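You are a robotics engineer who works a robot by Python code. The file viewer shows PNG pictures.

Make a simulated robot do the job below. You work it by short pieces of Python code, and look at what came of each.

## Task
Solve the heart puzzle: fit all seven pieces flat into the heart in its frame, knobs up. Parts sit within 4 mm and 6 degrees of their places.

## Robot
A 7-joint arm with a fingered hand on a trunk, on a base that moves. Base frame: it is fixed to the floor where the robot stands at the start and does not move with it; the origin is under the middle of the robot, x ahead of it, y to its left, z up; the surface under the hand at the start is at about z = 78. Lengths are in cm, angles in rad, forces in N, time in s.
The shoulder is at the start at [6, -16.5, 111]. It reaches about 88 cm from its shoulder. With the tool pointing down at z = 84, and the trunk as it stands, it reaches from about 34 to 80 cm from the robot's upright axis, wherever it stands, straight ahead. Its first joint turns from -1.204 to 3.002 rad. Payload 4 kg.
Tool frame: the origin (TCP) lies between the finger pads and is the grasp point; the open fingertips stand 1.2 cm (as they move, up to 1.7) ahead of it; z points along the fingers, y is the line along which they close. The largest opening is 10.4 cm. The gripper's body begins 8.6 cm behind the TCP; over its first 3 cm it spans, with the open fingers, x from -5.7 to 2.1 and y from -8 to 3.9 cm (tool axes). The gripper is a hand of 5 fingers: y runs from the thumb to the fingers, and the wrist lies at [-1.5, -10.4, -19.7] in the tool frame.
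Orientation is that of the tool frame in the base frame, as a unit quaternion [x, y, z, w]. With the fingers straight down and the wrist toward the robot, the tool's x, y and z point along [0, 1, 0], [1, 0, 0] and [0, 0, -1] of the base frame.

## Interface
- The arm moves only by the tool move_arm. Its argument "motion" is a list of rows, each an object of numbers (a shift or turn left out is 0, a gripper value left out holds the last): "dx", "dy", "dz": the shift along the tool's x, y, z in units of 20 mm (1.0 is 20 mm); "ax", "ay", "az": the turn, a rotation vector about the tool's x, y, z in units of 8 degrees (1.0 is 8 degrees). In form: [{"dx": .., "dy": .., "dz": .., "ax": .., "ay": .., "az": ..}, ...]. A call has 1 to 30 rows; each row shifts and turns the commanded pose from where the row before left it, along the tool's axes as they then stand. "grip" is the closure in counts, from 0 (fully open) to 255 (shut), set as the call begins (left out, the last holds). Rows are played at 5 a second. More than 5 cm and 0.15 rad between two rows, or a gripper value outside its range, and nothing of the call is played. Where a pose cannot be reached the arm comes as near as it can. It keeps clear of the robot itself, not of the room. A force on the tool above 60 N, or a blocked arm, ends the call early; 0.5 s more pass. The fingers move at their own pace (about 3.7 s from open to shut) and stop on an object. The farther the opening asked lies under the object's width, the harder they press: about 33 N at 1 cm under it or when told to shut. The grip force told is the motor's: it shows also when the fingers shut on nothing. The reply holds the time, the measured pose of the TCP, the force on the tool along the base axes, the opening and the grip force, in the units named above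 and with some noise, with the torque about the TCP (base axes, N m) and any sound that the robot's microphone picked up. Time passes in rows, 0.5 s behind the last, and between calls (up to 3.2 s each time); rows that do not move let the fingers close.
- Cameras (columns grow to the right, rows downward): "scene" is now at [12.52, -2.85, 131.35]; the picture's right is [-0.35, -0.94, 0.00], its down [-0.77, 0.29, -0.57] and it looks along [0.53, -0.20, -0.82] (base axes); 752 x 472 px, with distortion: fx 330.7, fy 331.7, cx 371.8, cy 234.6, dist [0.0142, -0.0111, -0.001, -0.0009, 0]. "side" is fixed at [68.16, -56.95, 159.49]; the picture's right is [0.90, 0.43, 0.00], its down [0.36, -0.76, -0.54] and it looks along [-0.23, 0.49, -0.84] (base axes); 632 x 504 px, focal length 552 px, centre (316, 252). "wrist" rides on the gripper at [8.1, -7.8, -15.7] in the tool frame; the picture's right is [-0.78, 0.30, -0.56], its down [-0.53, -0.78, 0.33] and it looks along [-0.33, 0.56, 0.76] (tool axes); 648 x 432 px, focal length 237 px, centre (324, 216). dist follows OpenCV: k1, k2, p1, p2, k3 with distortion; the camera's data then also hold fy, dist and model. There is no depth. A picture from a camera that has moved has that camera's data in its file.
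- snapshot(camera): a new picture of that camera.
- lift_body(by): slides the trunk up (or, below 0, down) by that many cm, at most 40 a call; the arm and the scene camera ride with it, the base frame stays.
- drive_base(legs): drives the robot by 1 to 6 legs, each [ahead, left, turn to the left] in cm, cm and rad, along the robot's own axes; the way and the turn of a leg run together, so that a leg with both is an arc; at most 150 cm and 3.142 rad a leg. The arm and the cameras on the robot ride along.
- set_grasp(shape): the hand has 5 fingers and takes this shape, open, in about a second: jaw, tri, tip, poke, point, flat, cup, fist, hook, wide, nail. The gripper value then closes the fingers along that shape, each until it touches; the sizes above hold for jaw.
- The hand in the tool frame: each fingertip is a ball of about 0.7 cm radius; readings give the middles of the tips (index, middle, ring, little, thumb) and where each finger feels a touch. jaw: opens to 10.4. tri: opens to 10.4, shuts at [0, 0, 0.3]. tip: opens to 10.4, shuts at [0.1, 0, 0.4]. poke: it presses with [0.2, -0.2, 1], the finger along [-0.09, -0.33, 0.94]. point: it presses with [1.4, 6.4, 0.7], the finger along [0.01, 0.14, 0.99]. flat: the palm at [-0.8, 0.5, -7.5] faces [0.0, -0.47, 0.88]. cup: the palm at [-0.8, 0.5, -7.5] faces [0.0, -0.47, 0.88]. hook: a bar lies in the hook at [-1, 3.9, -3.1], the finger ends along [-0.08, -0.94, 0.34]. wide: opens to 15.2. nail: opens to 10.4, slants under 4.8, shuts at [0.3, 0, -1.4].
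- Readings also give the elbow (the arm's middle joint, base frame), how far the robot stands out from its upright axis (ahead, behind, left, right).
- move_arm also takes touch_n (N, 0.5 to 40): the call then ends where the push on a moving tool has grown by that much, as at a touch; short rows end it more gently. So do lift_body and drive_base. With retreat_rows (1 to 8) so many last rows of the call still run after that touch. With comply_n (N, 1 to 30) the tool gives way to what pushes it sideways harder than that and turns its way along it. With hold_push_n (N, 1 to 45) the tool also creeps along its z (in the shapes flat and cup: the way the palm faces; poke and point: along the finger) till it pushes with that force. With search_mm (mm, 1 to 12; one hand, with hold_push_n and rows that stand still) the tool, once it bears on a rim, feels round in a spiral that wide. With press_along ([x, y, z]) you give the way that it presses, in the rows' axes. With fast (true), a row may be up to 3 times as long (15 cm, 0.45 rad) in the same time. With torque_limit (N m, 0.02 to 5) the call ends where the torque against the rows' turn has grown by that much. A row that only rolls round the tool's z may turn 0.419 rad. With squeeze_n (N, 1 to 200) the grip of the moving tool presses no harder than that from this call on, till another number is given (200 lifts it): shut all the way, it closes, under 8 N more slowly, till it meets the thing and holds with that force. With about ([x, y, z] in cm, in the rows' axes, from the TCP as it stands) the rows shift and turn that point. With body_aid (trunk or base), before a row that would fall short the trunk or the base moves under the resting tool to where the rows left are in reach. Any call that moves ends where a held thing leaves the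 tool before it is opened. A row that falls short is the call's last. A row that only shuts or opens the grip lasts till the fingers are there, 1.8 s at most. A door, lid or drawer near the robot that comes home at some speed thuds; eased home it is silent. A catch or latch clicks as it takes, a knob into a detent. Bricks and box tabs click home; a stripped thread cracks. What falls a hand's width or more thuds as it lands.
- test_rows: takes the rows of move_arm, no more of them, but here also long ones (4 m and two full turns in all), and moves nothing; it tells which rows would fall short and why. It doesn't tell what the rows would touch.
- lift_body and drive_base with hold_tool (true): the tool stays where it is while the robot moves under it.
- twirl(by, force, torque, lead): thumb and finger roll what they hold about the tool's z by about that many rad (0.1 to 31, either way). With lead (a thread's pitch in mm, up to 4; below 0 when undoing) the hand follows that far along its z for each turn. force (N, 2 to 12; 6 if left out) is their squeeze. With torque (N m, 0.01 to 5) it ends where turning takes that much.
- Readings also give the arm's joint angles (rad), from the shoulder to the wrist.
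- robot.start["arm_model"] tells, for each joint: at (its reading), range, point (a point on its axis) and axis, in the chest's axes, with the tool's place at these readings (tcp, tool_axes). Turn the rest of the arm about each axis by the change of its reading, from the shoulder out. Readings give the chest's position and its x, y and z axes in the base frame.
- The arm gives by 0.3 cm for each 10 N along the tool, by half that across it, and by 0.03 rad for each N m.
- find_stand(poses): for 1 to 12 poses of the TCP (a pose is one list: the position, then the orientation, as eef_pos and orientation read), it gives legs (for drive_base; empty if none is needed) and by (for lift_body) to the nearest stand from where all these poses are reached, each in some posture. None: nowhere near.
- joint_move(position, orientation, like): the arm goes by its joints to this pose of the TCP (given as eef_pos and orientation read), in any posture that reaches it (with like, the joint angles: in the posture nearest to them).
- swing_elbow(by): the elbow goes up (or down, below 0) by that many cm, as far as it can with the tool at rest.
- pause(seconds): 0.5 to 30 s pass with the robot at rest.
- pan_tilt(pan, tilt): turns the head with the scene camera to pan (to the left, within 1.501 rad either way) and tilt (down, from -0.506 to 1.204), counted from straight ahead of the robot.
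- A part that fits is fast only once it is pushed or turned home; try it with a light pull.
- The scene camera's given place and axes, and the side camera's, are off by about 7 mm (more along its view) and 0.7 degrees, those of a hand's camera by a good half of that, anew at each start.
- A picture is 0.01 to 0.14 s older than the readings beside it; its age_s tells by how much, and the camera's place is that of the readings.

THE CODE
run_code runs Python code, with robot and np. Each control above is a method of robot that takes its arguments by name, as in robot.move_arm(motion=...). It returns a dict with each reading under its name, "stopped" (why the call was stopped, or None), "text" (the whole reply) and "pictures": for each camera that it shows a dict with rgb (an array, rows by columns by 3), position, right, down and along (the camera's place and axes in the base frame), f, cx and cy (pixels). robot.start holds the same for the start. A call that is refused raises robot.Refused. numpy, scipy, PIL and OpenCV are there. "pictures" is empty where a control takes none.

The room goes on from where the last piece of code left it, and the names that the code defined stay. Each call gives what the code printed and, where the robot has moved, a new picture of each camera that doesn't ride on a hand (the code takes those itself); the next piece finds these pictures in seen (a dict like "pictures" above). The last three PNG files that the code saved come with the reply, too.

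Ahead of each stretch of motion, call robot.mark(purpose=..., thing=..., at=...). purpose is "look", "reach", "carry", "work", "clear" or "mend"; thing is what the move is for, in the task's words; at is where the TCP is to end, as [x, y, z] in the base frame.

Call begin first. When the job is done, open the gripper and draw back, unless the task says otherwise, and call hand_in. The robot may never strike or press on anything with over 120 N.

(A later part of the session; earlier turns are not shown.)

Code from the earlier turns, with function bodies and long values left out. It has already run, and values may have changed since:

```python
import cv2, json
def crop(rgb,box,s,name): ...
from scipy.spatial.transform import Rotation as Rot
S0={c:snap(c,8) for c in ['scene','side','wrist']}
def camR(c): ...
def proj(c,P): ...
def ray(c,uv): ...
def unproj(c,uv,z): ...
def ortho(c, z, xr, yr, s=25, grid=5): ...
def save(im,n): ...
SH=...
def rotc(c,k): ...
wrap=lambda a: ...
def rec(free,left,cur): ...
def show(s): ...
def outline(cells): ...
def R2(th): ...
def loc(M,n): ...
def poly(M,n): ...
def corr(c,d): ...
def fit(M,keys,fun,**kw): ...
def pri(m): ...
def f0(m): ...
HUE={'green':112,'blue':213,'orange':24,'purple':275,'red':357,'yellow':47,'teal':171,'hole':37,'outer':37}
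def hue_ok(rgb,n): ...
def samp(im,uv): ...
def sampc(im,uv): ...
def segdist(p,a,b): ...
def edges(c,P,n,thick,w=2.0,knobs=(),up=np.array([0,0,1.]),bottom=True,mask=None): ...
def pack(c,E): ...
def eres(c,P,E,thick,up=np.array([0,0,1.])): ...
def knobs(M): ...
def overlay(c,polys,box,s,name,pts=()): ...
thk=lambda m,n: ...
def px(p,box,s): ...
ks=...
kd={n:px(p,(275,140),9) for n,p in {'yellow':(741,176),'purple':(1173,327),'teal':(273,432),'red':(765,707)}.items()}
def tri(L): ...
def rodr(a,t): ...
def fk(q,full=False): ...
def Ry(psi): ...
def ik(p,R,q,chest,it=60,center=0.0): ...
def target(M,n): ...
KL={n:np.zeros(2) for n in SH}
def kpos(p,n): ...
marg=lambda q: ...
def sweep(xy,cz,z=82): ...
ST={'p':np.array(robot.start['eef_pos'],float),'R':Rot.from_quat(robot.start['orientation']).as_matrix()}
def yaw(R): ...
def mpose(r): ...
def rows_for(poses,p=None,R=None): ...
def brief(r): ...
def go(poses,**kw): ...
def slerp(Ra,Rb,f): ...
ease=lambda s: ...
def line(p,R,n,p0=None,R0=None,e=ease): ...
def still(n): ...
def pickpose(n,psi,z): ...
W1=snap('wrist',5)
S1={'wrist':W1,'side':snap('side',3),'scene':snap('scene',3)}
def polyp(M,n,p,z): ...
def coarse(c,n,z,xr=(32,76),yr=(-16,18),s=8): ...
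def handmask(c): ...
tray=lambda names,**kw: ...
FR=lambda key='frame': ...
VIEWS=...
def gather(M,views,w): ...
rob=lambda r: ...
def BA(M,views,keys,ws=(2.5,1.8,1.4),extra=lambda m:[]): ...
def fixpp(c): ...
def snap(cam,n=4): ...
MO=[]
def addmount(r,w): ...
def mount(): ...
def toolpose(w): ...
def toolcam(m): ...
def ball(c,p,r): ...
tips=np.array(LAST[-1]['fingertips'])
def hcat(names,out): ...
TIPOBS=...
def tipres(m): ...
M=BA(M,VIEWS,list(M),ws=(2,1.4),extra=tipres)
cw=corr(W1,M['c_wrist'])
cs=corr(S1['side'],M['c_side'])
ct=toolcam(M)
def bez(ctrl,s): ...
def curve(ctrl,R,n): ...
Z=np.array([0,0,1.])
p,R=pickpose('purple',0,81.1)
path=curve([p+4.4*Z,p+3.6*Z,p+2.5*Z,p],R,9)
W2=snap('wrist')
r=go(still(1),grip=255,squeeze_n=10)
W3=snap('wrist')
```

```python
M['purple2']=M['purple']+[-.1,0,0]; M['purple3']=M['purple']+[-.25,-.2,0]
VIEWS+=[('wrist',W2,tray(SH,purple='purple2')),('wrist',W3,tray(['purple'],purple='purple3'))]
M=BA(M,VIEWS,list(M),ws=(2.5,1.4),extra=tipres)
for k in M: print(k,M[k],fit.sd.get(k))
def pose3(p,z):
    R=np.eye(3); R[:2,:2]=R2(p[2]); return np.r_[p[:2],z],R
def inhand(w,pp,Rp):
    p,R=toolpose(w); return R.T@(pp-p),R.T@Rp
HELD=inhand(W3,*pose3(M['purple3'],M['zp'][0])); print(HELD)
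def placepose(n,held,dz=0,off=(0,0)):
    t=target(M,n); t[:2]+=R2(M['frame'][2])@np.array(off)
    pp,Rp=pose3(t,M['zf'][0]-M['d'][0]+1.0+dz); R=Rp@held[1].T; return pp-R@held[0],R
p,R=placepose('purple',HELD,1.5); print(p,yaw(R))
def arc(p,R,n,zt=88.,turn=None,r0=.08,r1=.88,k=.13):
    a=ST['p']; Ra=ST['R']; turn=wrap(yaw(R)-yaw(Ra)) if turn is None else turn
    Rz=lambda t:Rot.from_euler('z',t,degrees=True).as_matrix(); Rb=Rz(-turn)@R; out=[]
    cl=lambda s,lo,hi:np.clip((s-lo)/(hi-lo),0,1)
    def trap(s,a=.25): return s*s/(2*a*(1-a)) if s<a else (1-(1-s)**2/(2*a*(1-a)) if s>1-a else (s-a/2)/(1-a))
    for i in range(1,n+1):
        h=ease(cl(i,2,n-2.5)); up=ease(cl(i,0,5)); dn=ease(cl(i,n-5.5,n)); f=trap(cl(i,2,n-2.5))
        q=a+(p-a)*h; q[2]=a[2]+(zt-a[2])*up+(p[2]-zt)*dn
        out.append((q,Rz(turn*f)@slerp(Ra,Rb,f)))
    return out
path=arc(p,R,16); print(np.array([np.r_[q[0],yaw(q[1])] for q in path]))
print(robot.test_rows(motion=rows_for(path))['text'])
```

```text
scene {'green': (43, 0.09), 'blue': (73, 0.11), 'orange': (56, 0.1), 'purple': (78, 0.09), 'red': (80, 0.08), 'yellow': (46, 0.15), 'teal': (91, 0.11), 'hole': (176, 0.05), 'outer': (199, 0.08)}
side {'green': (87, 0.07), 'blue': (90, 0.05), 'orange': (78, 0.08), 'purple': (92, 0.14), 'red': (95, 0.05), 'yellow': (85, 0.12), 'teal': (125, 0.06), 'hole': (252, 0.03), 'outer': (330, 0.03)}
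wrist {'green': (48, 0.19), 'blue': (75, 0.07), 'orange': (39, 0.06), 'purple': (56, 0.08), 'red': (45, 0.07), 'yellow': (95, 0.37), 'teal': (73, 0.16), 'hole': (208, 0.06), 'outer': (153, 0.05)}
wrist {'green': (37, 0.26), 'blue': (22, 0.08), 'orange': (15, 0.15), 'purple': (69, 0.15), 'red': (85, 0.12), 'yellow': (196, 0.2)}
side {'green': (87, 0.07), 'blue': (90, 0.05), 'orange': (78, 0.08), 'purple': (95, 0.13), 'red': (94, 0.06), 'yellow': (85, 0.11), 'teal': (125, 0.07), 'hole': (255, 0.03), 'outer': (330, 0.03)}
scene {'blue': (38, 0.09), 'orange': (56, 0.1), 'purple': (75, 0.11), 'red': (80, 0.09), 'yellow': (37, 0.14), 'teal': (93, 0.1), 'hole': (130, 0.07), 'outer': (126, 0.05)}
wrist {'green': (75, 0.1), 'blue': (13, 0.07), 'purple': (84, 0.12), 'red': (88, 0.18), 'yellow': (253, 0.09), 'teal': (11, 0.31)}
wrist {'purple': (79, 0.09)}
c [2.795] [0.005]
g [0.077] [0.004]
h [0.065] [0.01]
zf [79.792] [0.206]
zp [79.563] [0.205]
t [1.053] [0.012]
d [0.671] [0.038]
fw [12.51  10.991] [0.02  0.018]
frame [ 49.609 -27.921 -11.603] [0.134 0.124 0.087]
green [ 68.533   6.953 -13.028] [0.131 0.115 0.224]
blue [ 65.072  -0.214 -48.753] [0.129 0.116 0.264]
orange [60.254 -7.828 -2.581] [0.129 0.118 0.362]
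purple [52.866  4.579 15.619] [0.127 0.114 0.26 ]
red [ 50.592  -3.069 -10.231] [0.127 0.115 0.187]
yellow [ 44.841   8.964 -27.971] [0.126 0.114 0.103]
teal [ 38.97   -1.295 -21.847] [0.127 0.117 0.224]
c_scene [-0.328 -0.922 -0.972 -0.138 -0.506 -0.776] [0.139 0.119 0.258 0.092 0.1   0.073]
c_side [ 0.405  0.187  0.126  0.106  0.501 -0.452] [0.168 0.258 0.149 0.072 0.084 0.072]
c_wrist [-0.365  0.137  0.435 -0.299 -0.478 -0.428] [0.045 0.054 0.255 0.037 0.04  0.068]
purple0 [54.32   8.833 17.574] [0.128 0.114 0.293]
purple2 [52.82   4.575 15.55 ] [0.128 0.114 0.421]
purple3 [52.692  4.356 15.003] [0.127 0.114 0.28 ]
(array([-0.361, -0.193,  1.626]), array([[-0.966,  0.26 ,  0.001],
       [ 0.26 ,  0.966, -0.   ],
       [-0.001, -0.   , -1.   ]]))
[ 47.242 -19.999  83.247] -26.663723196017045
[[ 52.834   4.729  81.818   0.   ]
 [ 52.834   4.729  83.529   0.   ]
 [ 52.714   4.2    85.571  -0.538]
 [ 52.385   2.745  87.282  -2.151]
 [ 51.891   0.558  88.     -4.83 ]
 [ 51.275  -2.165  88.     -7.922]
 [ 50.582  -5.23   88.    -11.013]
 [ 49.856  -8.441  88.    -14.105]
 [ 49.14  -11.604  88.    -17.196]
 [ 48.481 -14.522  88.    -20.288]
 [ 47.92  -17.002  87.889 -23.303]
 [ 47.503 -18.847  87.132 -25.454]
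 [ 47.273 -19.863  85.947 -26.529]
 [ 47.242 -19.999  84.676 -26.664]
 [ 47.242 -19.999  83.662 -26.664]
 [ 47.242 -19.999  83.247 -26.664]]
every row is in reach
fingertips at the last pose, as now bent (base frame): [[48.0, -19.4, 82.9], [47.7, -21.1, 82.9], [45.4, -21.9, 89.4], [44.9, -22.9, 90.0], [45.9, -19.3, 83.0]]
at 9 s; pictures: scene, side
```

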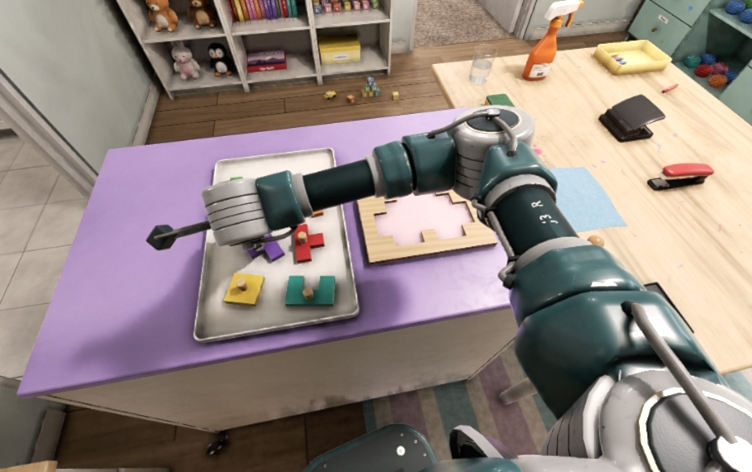

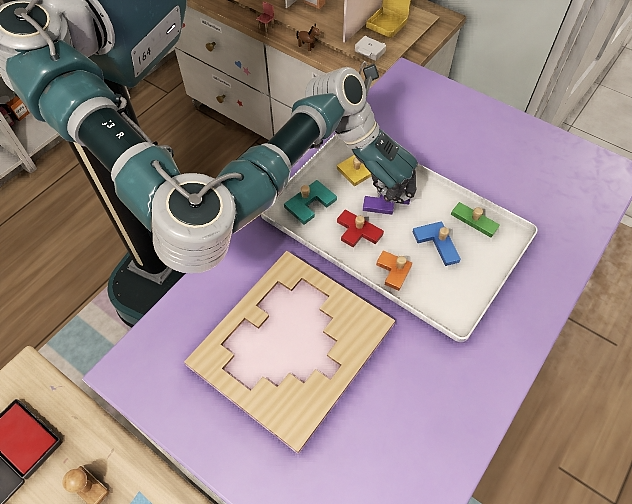

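```python
robot.mark(purpose='carry',thing='purple piece',at=placepose('purple',HELD)[0].tolist())
r=go(path+[path[-1]]); print(r['fingertips'],r.get('touch'),r['joint angles'],r['elbow'])
def snapall(r=None):
    S={c:snap(c,3) for c in('wrist','side','scene')}
    if r is not None: addmount(r,S['wrist'])
    return S
S4=snapall(r)
def heldpoly(M,n,held,w):
    p,R=toolpose(w); L=loc(M,n); return (np.c_[L,np.zeros(len(L))]@held[1].T+held[0])@R.T+p
def view3(S,polys,ctr,pts=None,name='a.png'):
    overlay(corr(S['wrist'],M['c_wrist']),polys,(190,150,450,400),5,name,pts['wrist'] if pts else ())
    for cam in('side','scene'):
        c=corr(S[cam],M['c_'+cam]); u,v=proj(c,ctr).astype(int); overlay(c,polys,(u-60,v-60,u+60,v+60),6,cam+'_.png',pts[cam] if pts else ())
    hcat(['side_.png','scene_.png'],'b.png')
view3(S4,[heldpoly(M,'purple',HELD,S4['wrist']),poly(M,'hole'),poly(M,'outer')],ST['p'])
```

```text
t 12.2 stop None pos [ 47.15 -19.94  83.17] err [-0.092  0.059 -0.077] yaw -26.50 rerr [0.039 0.067 0.164] F [-0.3, -0.5, -0.5] w 0.62 gf 6.7
[[0.87, 0.52, 0.45], [-0.89, 0.97, 0.39], [-2.5, -0.38, -6.43], [-3.72, -0.66, -7.0], [0.13, -1.36, 0.2]] [[0.49, 0.11, 0.4], [-0.55, 0.59, 0.38], None, None, [-0.14, -0.92, 0.34]] [1.339, 1.066, -1.592, 2.253, -2.443, 1.545, -1.438] [23.58, -45.5, 106.81]
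at 12 s; pictures: scene, side, a.png, b.png
```

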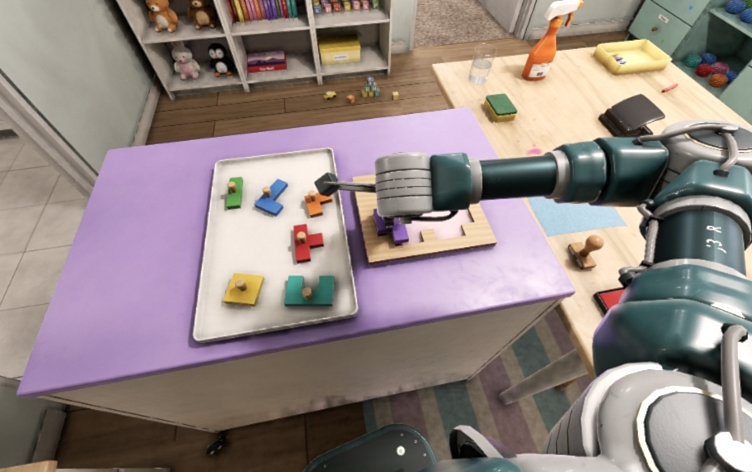

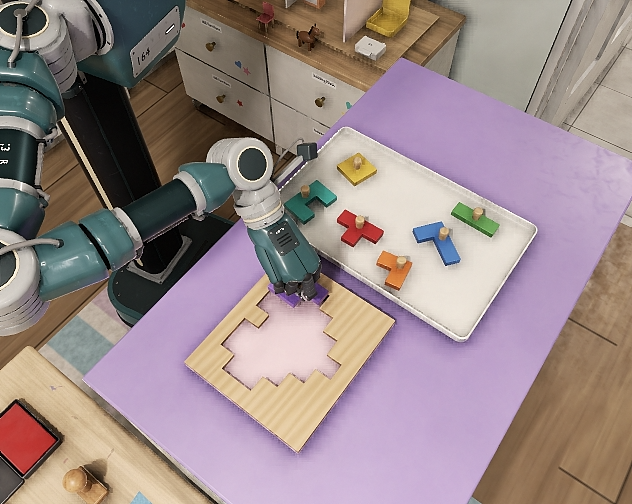

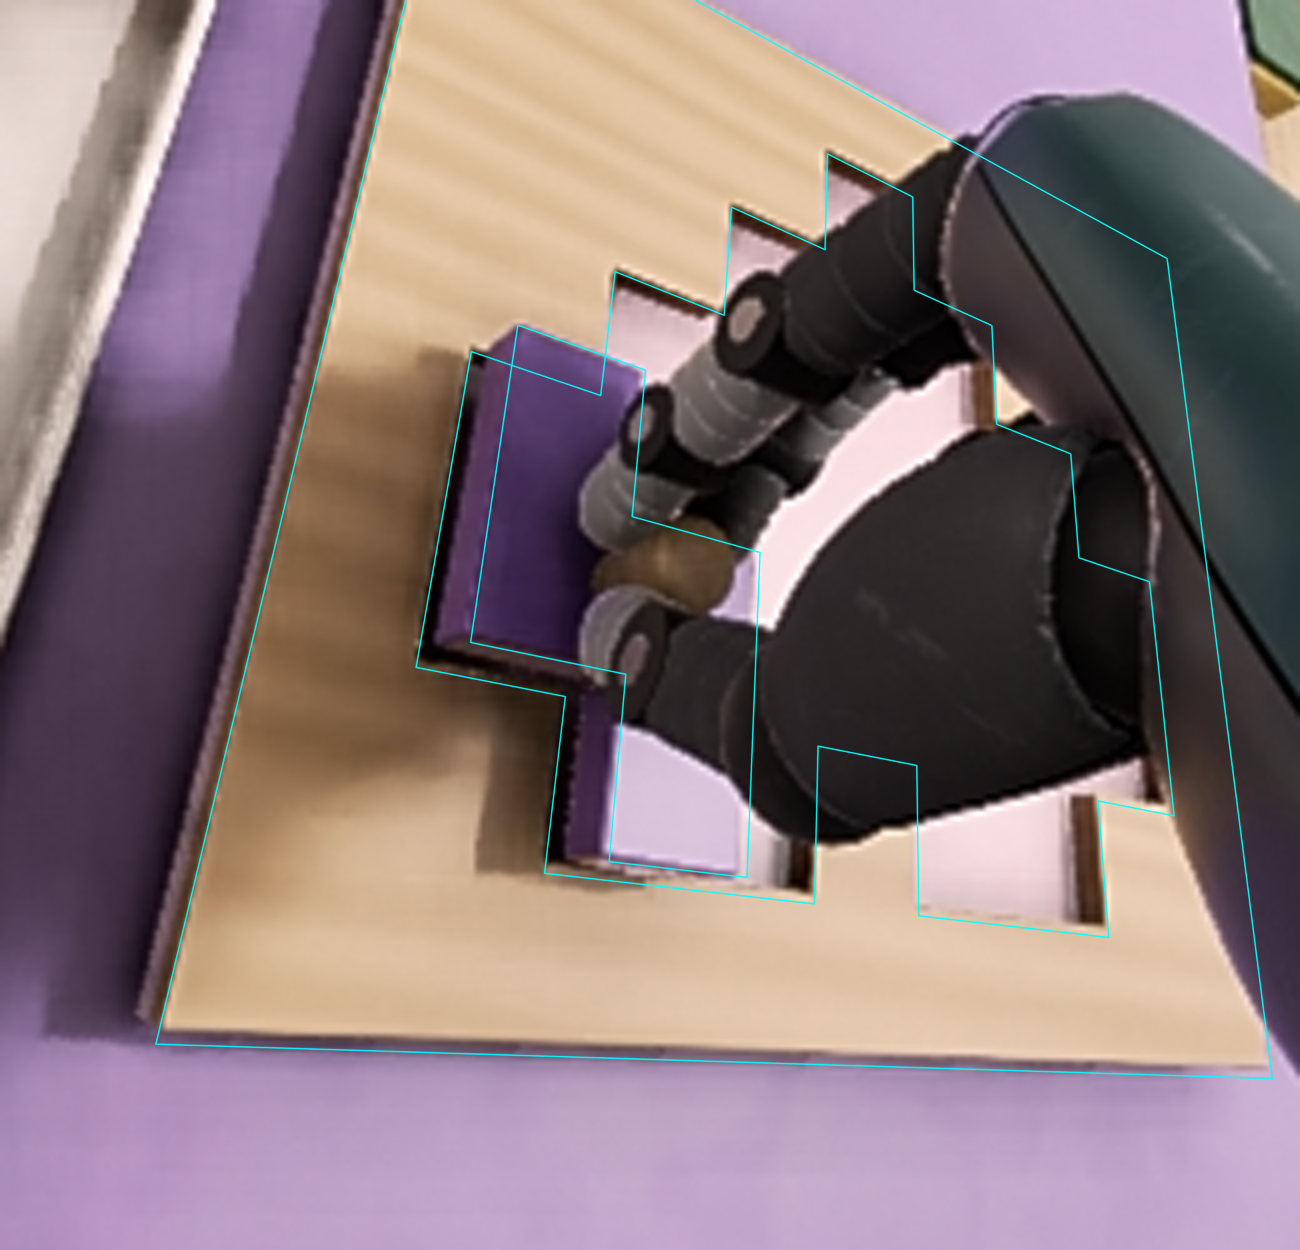

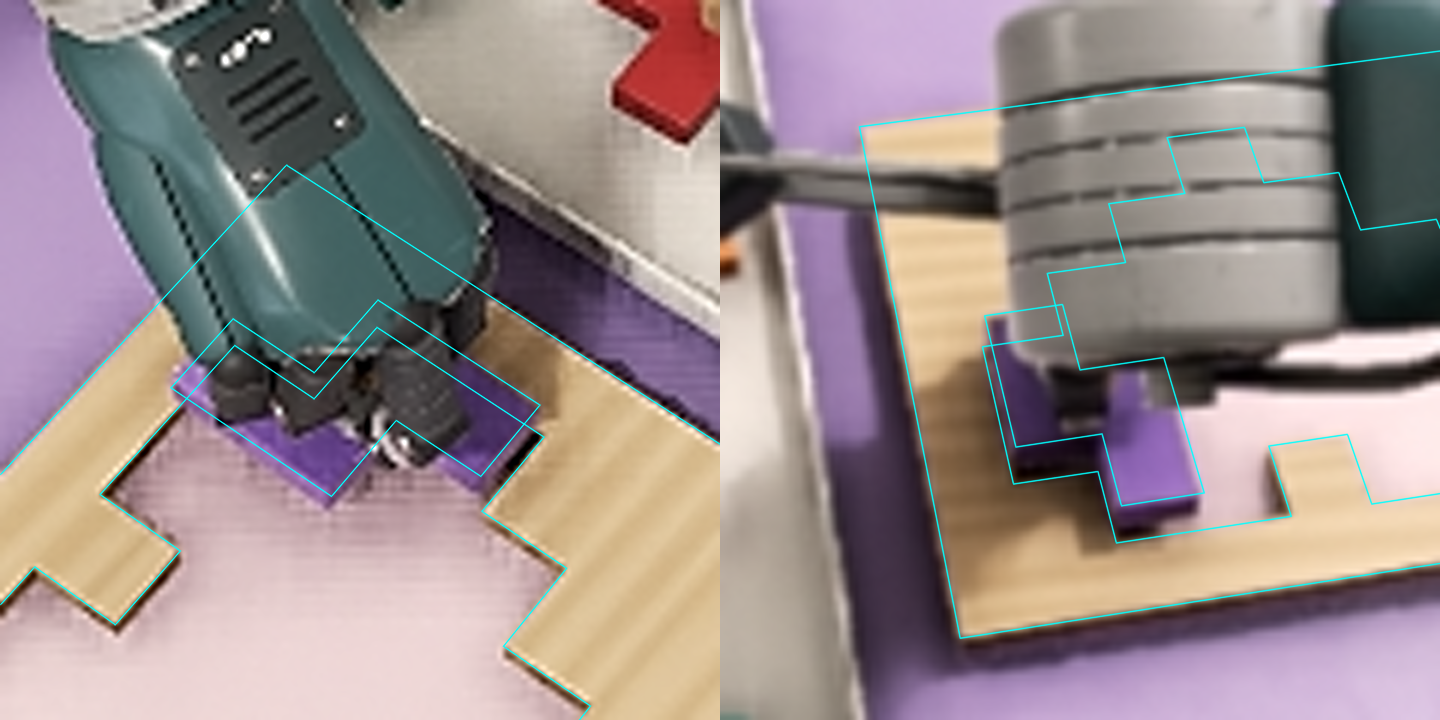

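```python
import time
rest=[n for n in SH if n!='purple']
VIEWS+=[('wrist',S4['wrist'],tray(rest)+FR()),('scene',S4['scene'],tray(rest)+FR())]
t0=time.time(); M=BA(M,VIEWS,list(M),ws=(3.5,2,1.4),extra=tipres); print(time.time()-t0, fit.r.cost)
for k in M: print(k,M[k],fit.sd.get(k))
print(tipres(M))
overlay(corr(S4['wrist'],M['c_wrist']),[poly(M,n) for n in rest+['hole','outer']],(0,0,500,432),3,'a.png',[e[3]['uv'] for e in BA.EE[-2]])
print(np.array([m[0] for m in MO]))
```

```text
scene {'green': (42, 0.13), 'blue': (85, 0.1), 'orange': (56, 0.1), 'purple': (78, 0.09), 'red': (80, 0.1), 'yellow': (73, 0.21), 'teal': (121, 0.08), 'hole': (177, 0.06), 'outer': (199, 0.08)}
side {'green': (87, 0.08), 'blue': (108, 0.1), 'orange': (78, 0.11), 'purple': (91, 0.14), 'red': (94, 0.07), 'yellow': (84, 0.11), 'teal': (125, 0.07), 'hole': (253, 0.03), 'outer': (333, 0.04)}
wrist {'green': (48, 0.21), 'blue': (75, 0.09), 'orange': (39, 0.08), 'purple': (56, 0.1), 'red': (45, 0.09), 'yellow': (95, 0.29), 'teal': (73, 0.23), 'hole': (229, 0.1), 'outer': (153, 0.11)}
wrist {'green': (37, 0.28), 'blue': (22, 0.3), 'orange': (18, 0.14), 'purple': (68, 0.15), 'red': (86, 0.12), 'yellow': (196, 0.21)}
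side {'green': (87, 0.08), 'blue': (108, 0.11), 'orange': (78, 0.11), 'purple': (93, 0.11), 'red': (93, 0.07), 'yellow': (84, 0.08), 'teal': (125, 0.06), 'hole': (254, 0.03), 'outer': (333, 0.04)}
scene {'blue': (48, 0.08), 'orange': (56, 0.1), 'purple': (75, 0.11), 'red': (80, 0.1), 'yellow': (63, 0.19), 'teal': (123, 0.11), 'hole': (131, 0.08), 'outer': (126, 0.07)}
wrist {'green': (75, 0.16), 'blue': (14, 0.24), 'purple': (85, 0.14), 'red': (88, 0.14), 'yellow': (254, 0.1), 'teal': (11, 0.46)}
wrist {'purple': (79, 0.07)}
wrist {'blue': (224, 0.12), 'orange': (194, 0.08), 'red': (364, 0.21), 'teal': (17, 1.19), 'hole': (205, 0.14), 'outer': (370, 0.11)}
scene {'green': (42, 0.11), 'blue': (72, 0.14), 'orange': (49, 0.14), 'red': (80, 0.1), 'yellow': (72, 0.24), 'teal': (117, 0.11), 'hole': (74, 0.09), 'outer': (175, 0.07)}
14.764084815979004 354.238851579292
c [2.792] [0.003]
g [0.076] [0.003]
h [0.062] [0.007]
zf [79.677] [0.106]
zp [79.475] [0.106]
t [1.065] [0.008]
d [0.695] [0.021]
fw [12.491 10.973] [0.014 0.013]
frame [ 49.719 -28.    -11.41 ] [0.04  0.07  0.058]
green [ 68.499   6.899 -12.911] [0.066 0.067 0.223]
blue [ 65.011  -0.266 -48.508] [0.056 0.068 0.117]
orange [60.244 -7.869 -2.307] [0.051 0.067 0.164]
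purple [52.838  4.492 15.64 ] [0.051 0.056 0.257]
red [ 50.58   -3.171 -10.093] [0.045 0.056 0.081]
yellow [ 44.785   8.855 -27.894] [0.046 0.045 0.094]
teal [ 38.965  -1.411 -21.806] [0.038 0.047 0.166]
c_scene [-0.202 -1.087 -0.886 -0.005 -0.458 -0.582] [0.084 0.091 0.081 0.069 0.074 0.047]
c_side [ 0.599  0.643  0.312 -0.081  0.627 -0.266] [0.116 0.136 0.091 0.056 0.064 0.051]
c_wrist [-0.312  0.268  0.475 -0.394 -0.392 -0.403] [0.042 0.039 0.101 0.03  0.034 0.042]
purple0 [54.274  8.769 17.713] [0.055 0.057 0.288]
purple2 [52.803  4.473 15.762] [0.055 0.055 0.405]
purple3 [52.673  4.259 15.193] [0.054 0.055 0.279]
[-1.191  0.01  -0.216 -1.448  0.645 -1.037]
[[  8.102  -7.762 -15.708]
 [  8.052  -7.712 -15.788]
 [  8.082  -7.822 -15.858]
 [  8.092  -7.822 -15.848]
 [  8.16   -7.585 -15.859]]
at 12 s; pictures: a.png
```

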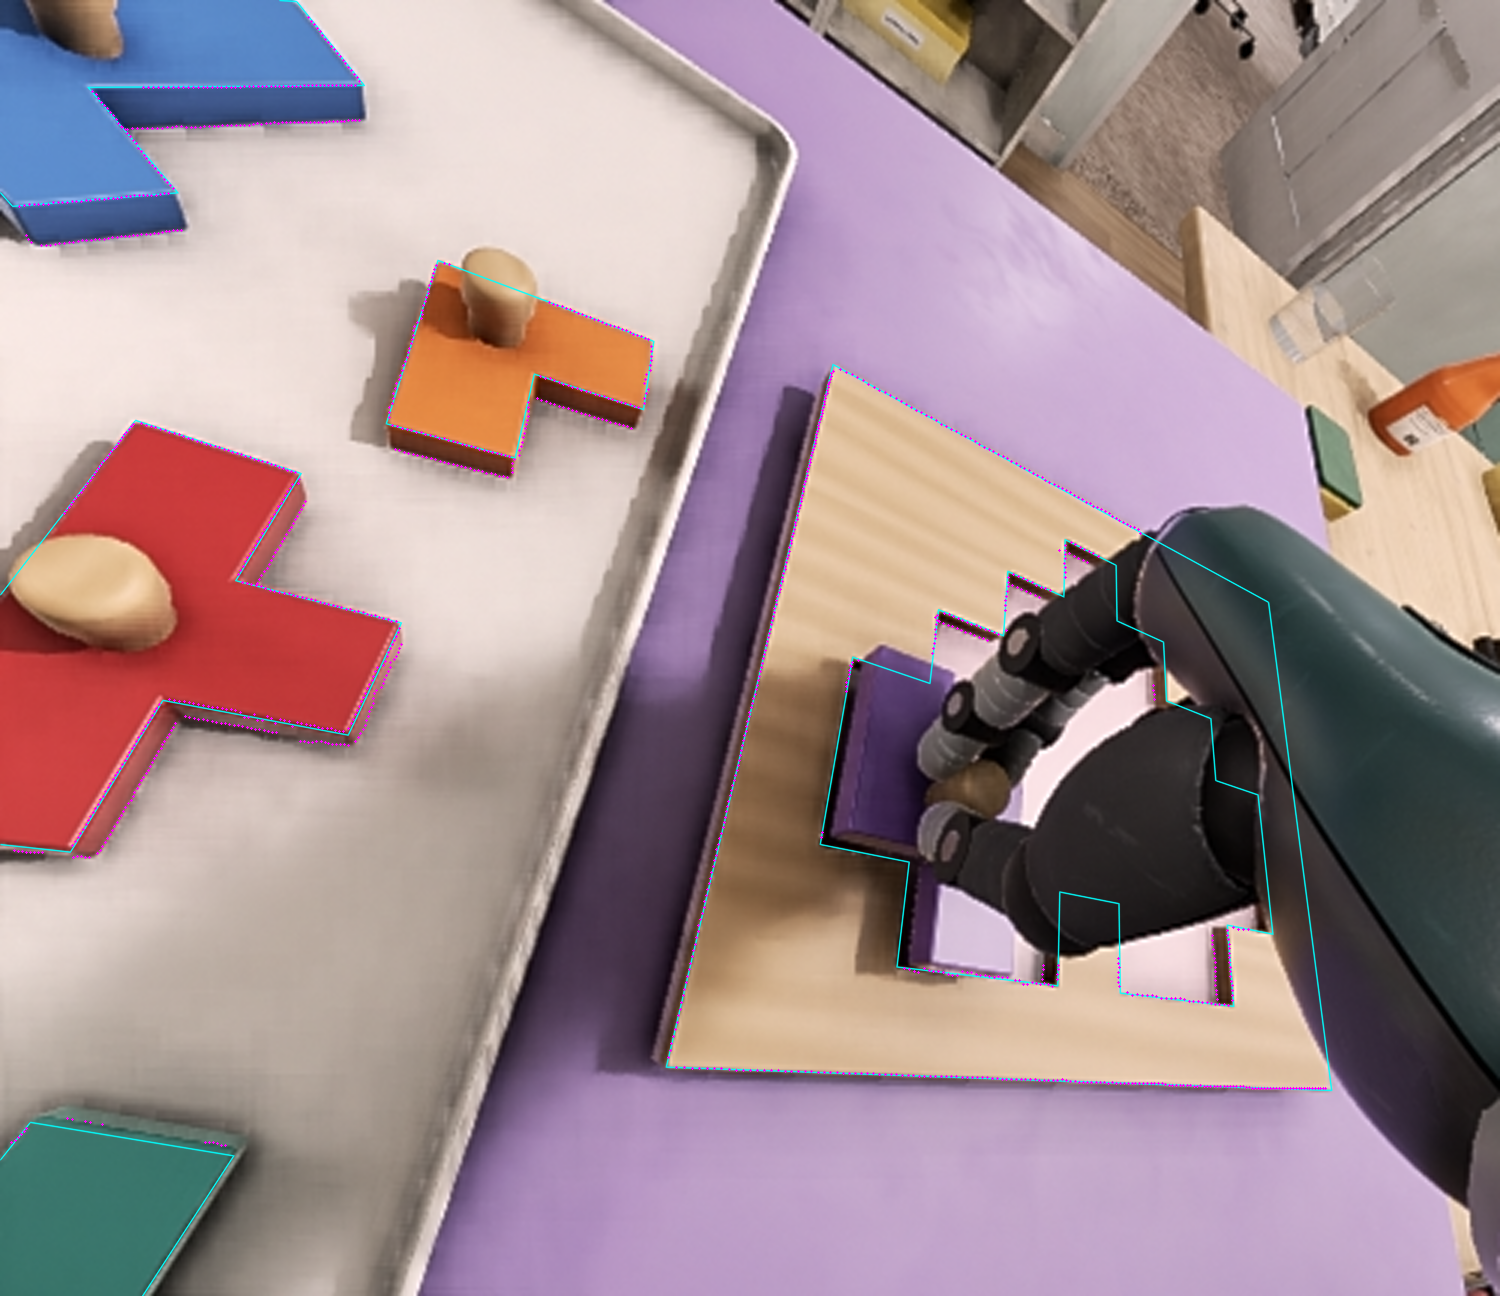

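```python
PLACED=[]
def measure_held(n,S,held,ws=(3,2,1.4),tilt_sd=2.,z_sd=.08,show=True):
    global M
    tp,tR=toolpose(S['wrist']); p0=tp+tR@held[0]; R0=tR@held[1]; L=loc(M,n); L=np.c_[L,np.zeros(len(L))]
    m=dict(M); m['H']=np.zeros(6)
    for c in S: m['v_'+c]=np.zeros(6)
    def hp(m): R=Rot.from_rotvec(np.radians(m['H'][3:])).as_matrix()@R0; return p0+m['H'][:3],R
    cam=lambda m,c:corr(S[c],m['c_'+c]+m['v_'+c]); mk=handmask(S['wrist'])
    for w in ws:
        p,R=hp(m); k0=p+R@np.r_[KL[n],0]; kb=[(k0,k0+2.1*R[:,2])]; zt=M['zf'][0]+.3
        kb2=kb+[(np.r_[kpos(M['P'+q],q),zt],np.r_[kpos(M['P'+q],q),zt+2.1]) for q in PLACED]; EE=[]
        for c in S:
            cc=cam(m,c); mm=mk if c=='wrist' else np.zeros(S[c]['rgb'].shape[:2],bool)
            E=pack(cc,edges(cc,L@R.T+p,n,M['t'][0],w if c=='wrist' else min(w,1.6),kb,up=R[:,2],mask=mm))
            if E: EE.append((c,n,E))
            occ=np.zeros(mm.shape,np.uint8)
            for P,dd in [(L@R.T+p,1.)]+[(polyp(M,q,M['P'+q],zt),.3) for q in PLACED]:
                for f in(0,.5,1): cv2.fillPoly(occ,[(proj(cc,P-f*dd*Z)*16).astype(np.int32)],1,8,4)
            mm=mm|(cv2.dilate(occ,np.ones((3,3),np.uint8))>0)
            for q in('hole','outer'):
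                E=pack(cc,edges(cc,poly(m,q),q,thk(m,q),min(w,2.2),kb2,mask=mm,bottom=False))
                if E: EE.append((c,q,E))
        def parts(m):
            p,R=hp(m); C={c:cam(m,c) for c in S}
            return [eres(C[c],L@R.T+p,E,M['t'][0],R[:,2]) if q==n else eres(C[c],poly(m,q),E,thk(m,q)) for c,q,E in EE]
        f=lambda m:np.r_[rob(np.concatenate(parts(m))/.3),m['H']/[.3,.3,z_sd,tilt_sd,tilt_sd,5],np.concatenate([m['v_'+c]/([.03]*3+[.05]*3 if c=='wrist' else [.05]*3+[.05]*3) for c in S])]
        m=fit(m,['H','frame']+['v_'+c for c in S],f,max_nfev=20)
    print({c+':'+q:(len(r),round(float(np.median(np.abs(r))),2)) for (c,q,E),r in zip(EE,parts(m))})
    print('H',m['H'],'sd',fit.sd['H'],'frame shift',m['frame']-M['frame'],'v',m['v_wrist'])
    p,R=hp(m); t=target(m,n); th=np.degrees(np.arctan2(R[1,0],R[0,0]))+90
    print('piece-target (u,v)',(p[:2]-t[:2])@R2(m['frame'][2]),'dyaw %.2f'%wrap(th-t[2]),'top over frame %.2f'%(p[2]-M['zf'][0]),'tilt deg',np.degrees(R[:2,2]),'tool-cmd',tp-ST['p'],np.degrees(Rot.from_matrix(tR@ST['R'].T).as_rotvec()))
    if show: view3(S,[L@R.T+p,poly(m,'hole'),poly(m,'outer')],ST['p'],{c:[E['uv'] for c2,q,E in EE if c2==c] for c in S})
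    return dict(p=p,R=R,m=m,tp=tp,tR=tR,held=(tR.T@(p-tp),tR.T@R))
HM=measure_held('purple',S4,HELD)
```

```text
{'wrist:purple': (114, 0.12), 'wrist:hole': (132, 0.15), 'wrist:outer': (371, 0.1), 'side:purple': (38, 0.11), 'side:hole': (206, 0.03), 'side:outer': (284, 0.02), 'scene:purple': (47, 0.1), 'scene:hole': (70, 0.1), 'scene:outer': (175, 0.07)}
H [-0.035  0.003 -0.134  1.095  1.172 -1.087] sd [0.032 0.033 0.035 0.707 0.484 0.317] frame shift [-0.013  0.007  0.02 ] v [ 0.003 -0.001 -0.008  0.041  0.024  0.036]
piece-target (u,v) [-0.131 -0.074] dyaw -0.99 top over frame 1.77 tilt deg [ 1.38 -1.14] tool-cmd [ 0.063  0.052 -0.038] [0.03  0.219 0.323]
at 12 s; pictures: a.png, b.png
```

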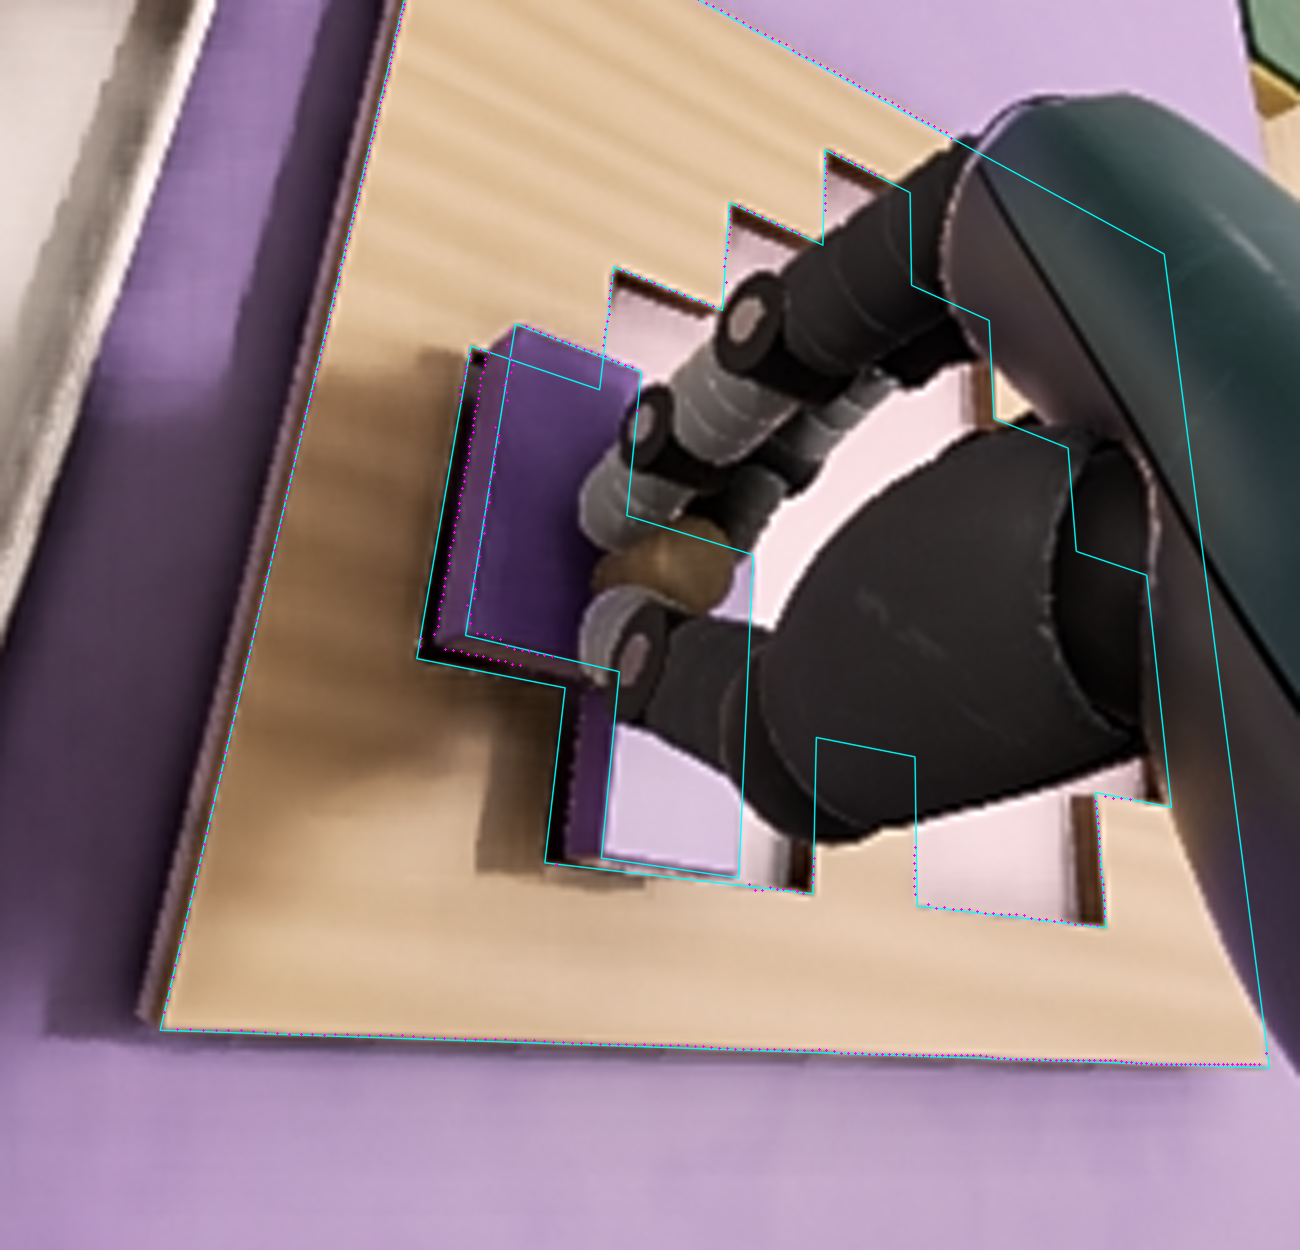

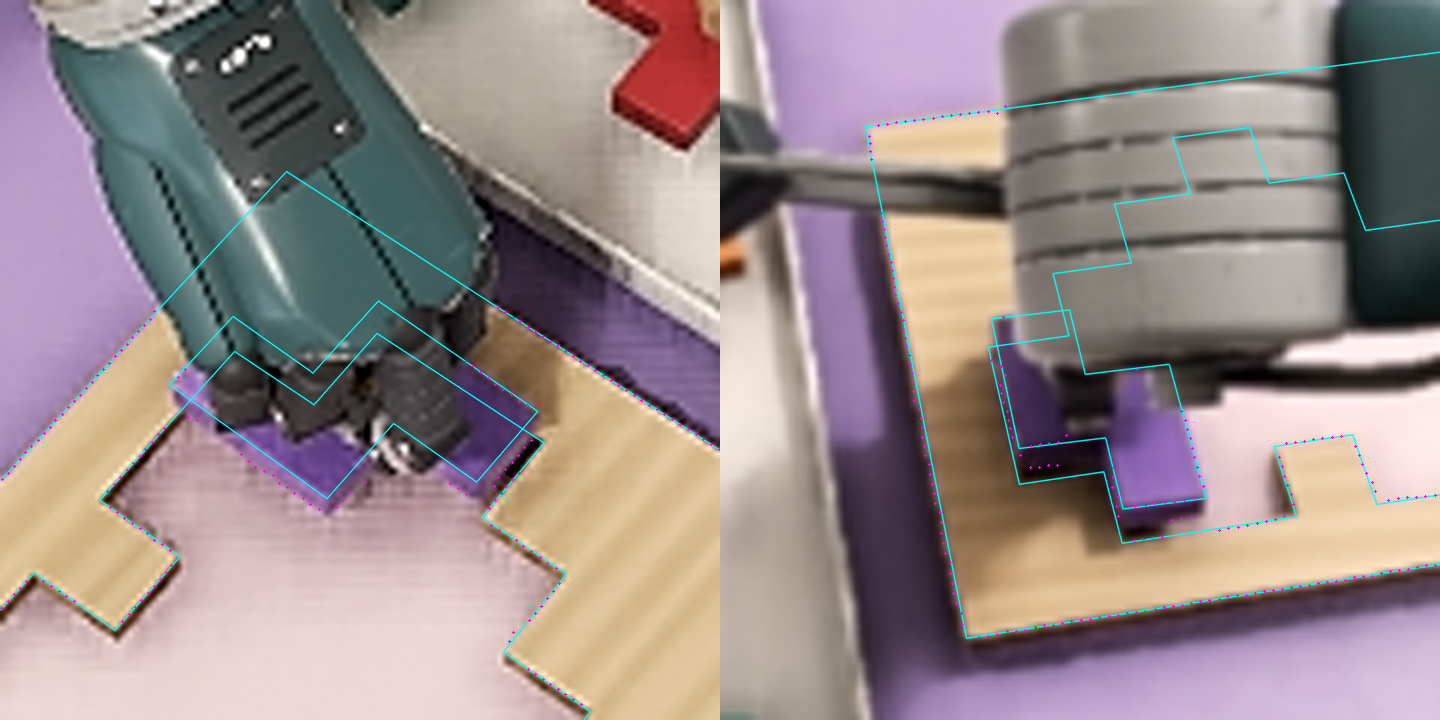

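```python
def lower(n,HM,off=(0,0),extra=.15,tiltk=.8,touch=3.):
    m=HM['m']; t=target(m,n); t[:2]+=R2(m['frame'][2])@np.array(off)
    pp,Rp=pose3(t,ZTOP); rv=Rot.from_matrix(Rp@HM['R'].T).as_rotvec(); rv[:2]*=tiltk; dR=Rot.from_rotvec(rv).as_matrix()
    R=dR@ST['R']; p=pp+dR@(ST['p']-HM['p'])-extra*Z; a=ST['p']; Ra=ST['R']; D=a[2]-p[2]
    N=int(np.ceil((D-.35)/.28)); path=[]
    for f,d in [(.5,.08),(.9,.2),(1,.35)]+[(1,.35+(D-.35)*(1-(1-i/N)**1.3)) for i in range(1,N+1)]:
        q=a+(p-a)*f; q[2]=a[2]-d; path.append((q,slerp(Ra,R,f)))
    robot.mark(purpose='carry',thing=n+' piece',at=p.tolist())
    r=go(path+[path[-1]]*2,touch_n=touch); print('mean F',r.get('mean force'),r['wrist_torque'],r.get('touch'),r.get('sound')); return r
ZTOP=M['zf'][0]+.32
_hue_ok=hue_ok
def hue_ok(rgb,n):
    hsv=cv2.cvtColor((rgb.reshape(-1,1,3)/255).astype(np.float32),cv2.COLOR_RGB2HSV)[:,0]
    tol={'orange':9,'yellow':9,'hole':16,'outer':16}.get(n,20)
    smin={'hole':.15,'outer':.15,'orange':.38,'yellow':.36,'red':.22}.get(n,.08)
    return (np.abs(wrap(hsv[:,0]-HUE[n]))<tol)&(hsv[:,1]>smin)&(hsv[:,2]>(.4 if n in('hole','outer') else .2))
r=lower('purple',HM)
S5=snapall(r); HM2=measure_held('purple',S5,HM['held'])
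```

```text
t 14.4 stop None pos [ 47.22 -20.04  81.8 ] err [-0.03   0.069  0.154] yaw -25.83 rerr [ 0.038 -0.19  -0.142] F [0.9, 1.3, 2.3] w 0.66 gf 7.3
mean F [0.22, 0.34, 1.76] [0.03, 0.01, 0.02] [[0.4, 0.21, 0.44], [-0.71, 0.58, 0.37], None, None, [-0.15, -0.91, 0.32]] None
{'wrist:purple': (161, 0.34), 'wrist:hole': (132, 0.2), 'wrist:outer': (373, 0.1), 'side:purple': (46, 0.15), 'side:hole': (196, 0.03), 'side:outer': (297, 0.03), 'scene:purple': (24, 0.31), 'scene:hole': (51, 0.18), 'scene:outer': (168, 0.06)}
H [-0.043  0.007  0.104 -1.231 -0.389 -0.672] sd [0.032 0.033 0.029 0.689 0.481 0.28 ] frame shift [-0.122 -0.07  -0.031] v [-0.014 -0.031 -0.01   0.011  0.041  0.075]
piece-target (u,v) [ 0.005 -0.056] dyaw -1.13 top over frame 0.40 tilt deg [-0.529  1.019] tool-cmd [-0.062 -0.025  0.094] [ 0.012 -0.198 -0.184]
at 14 s; pictures: scene, side, a.png, b.png
```

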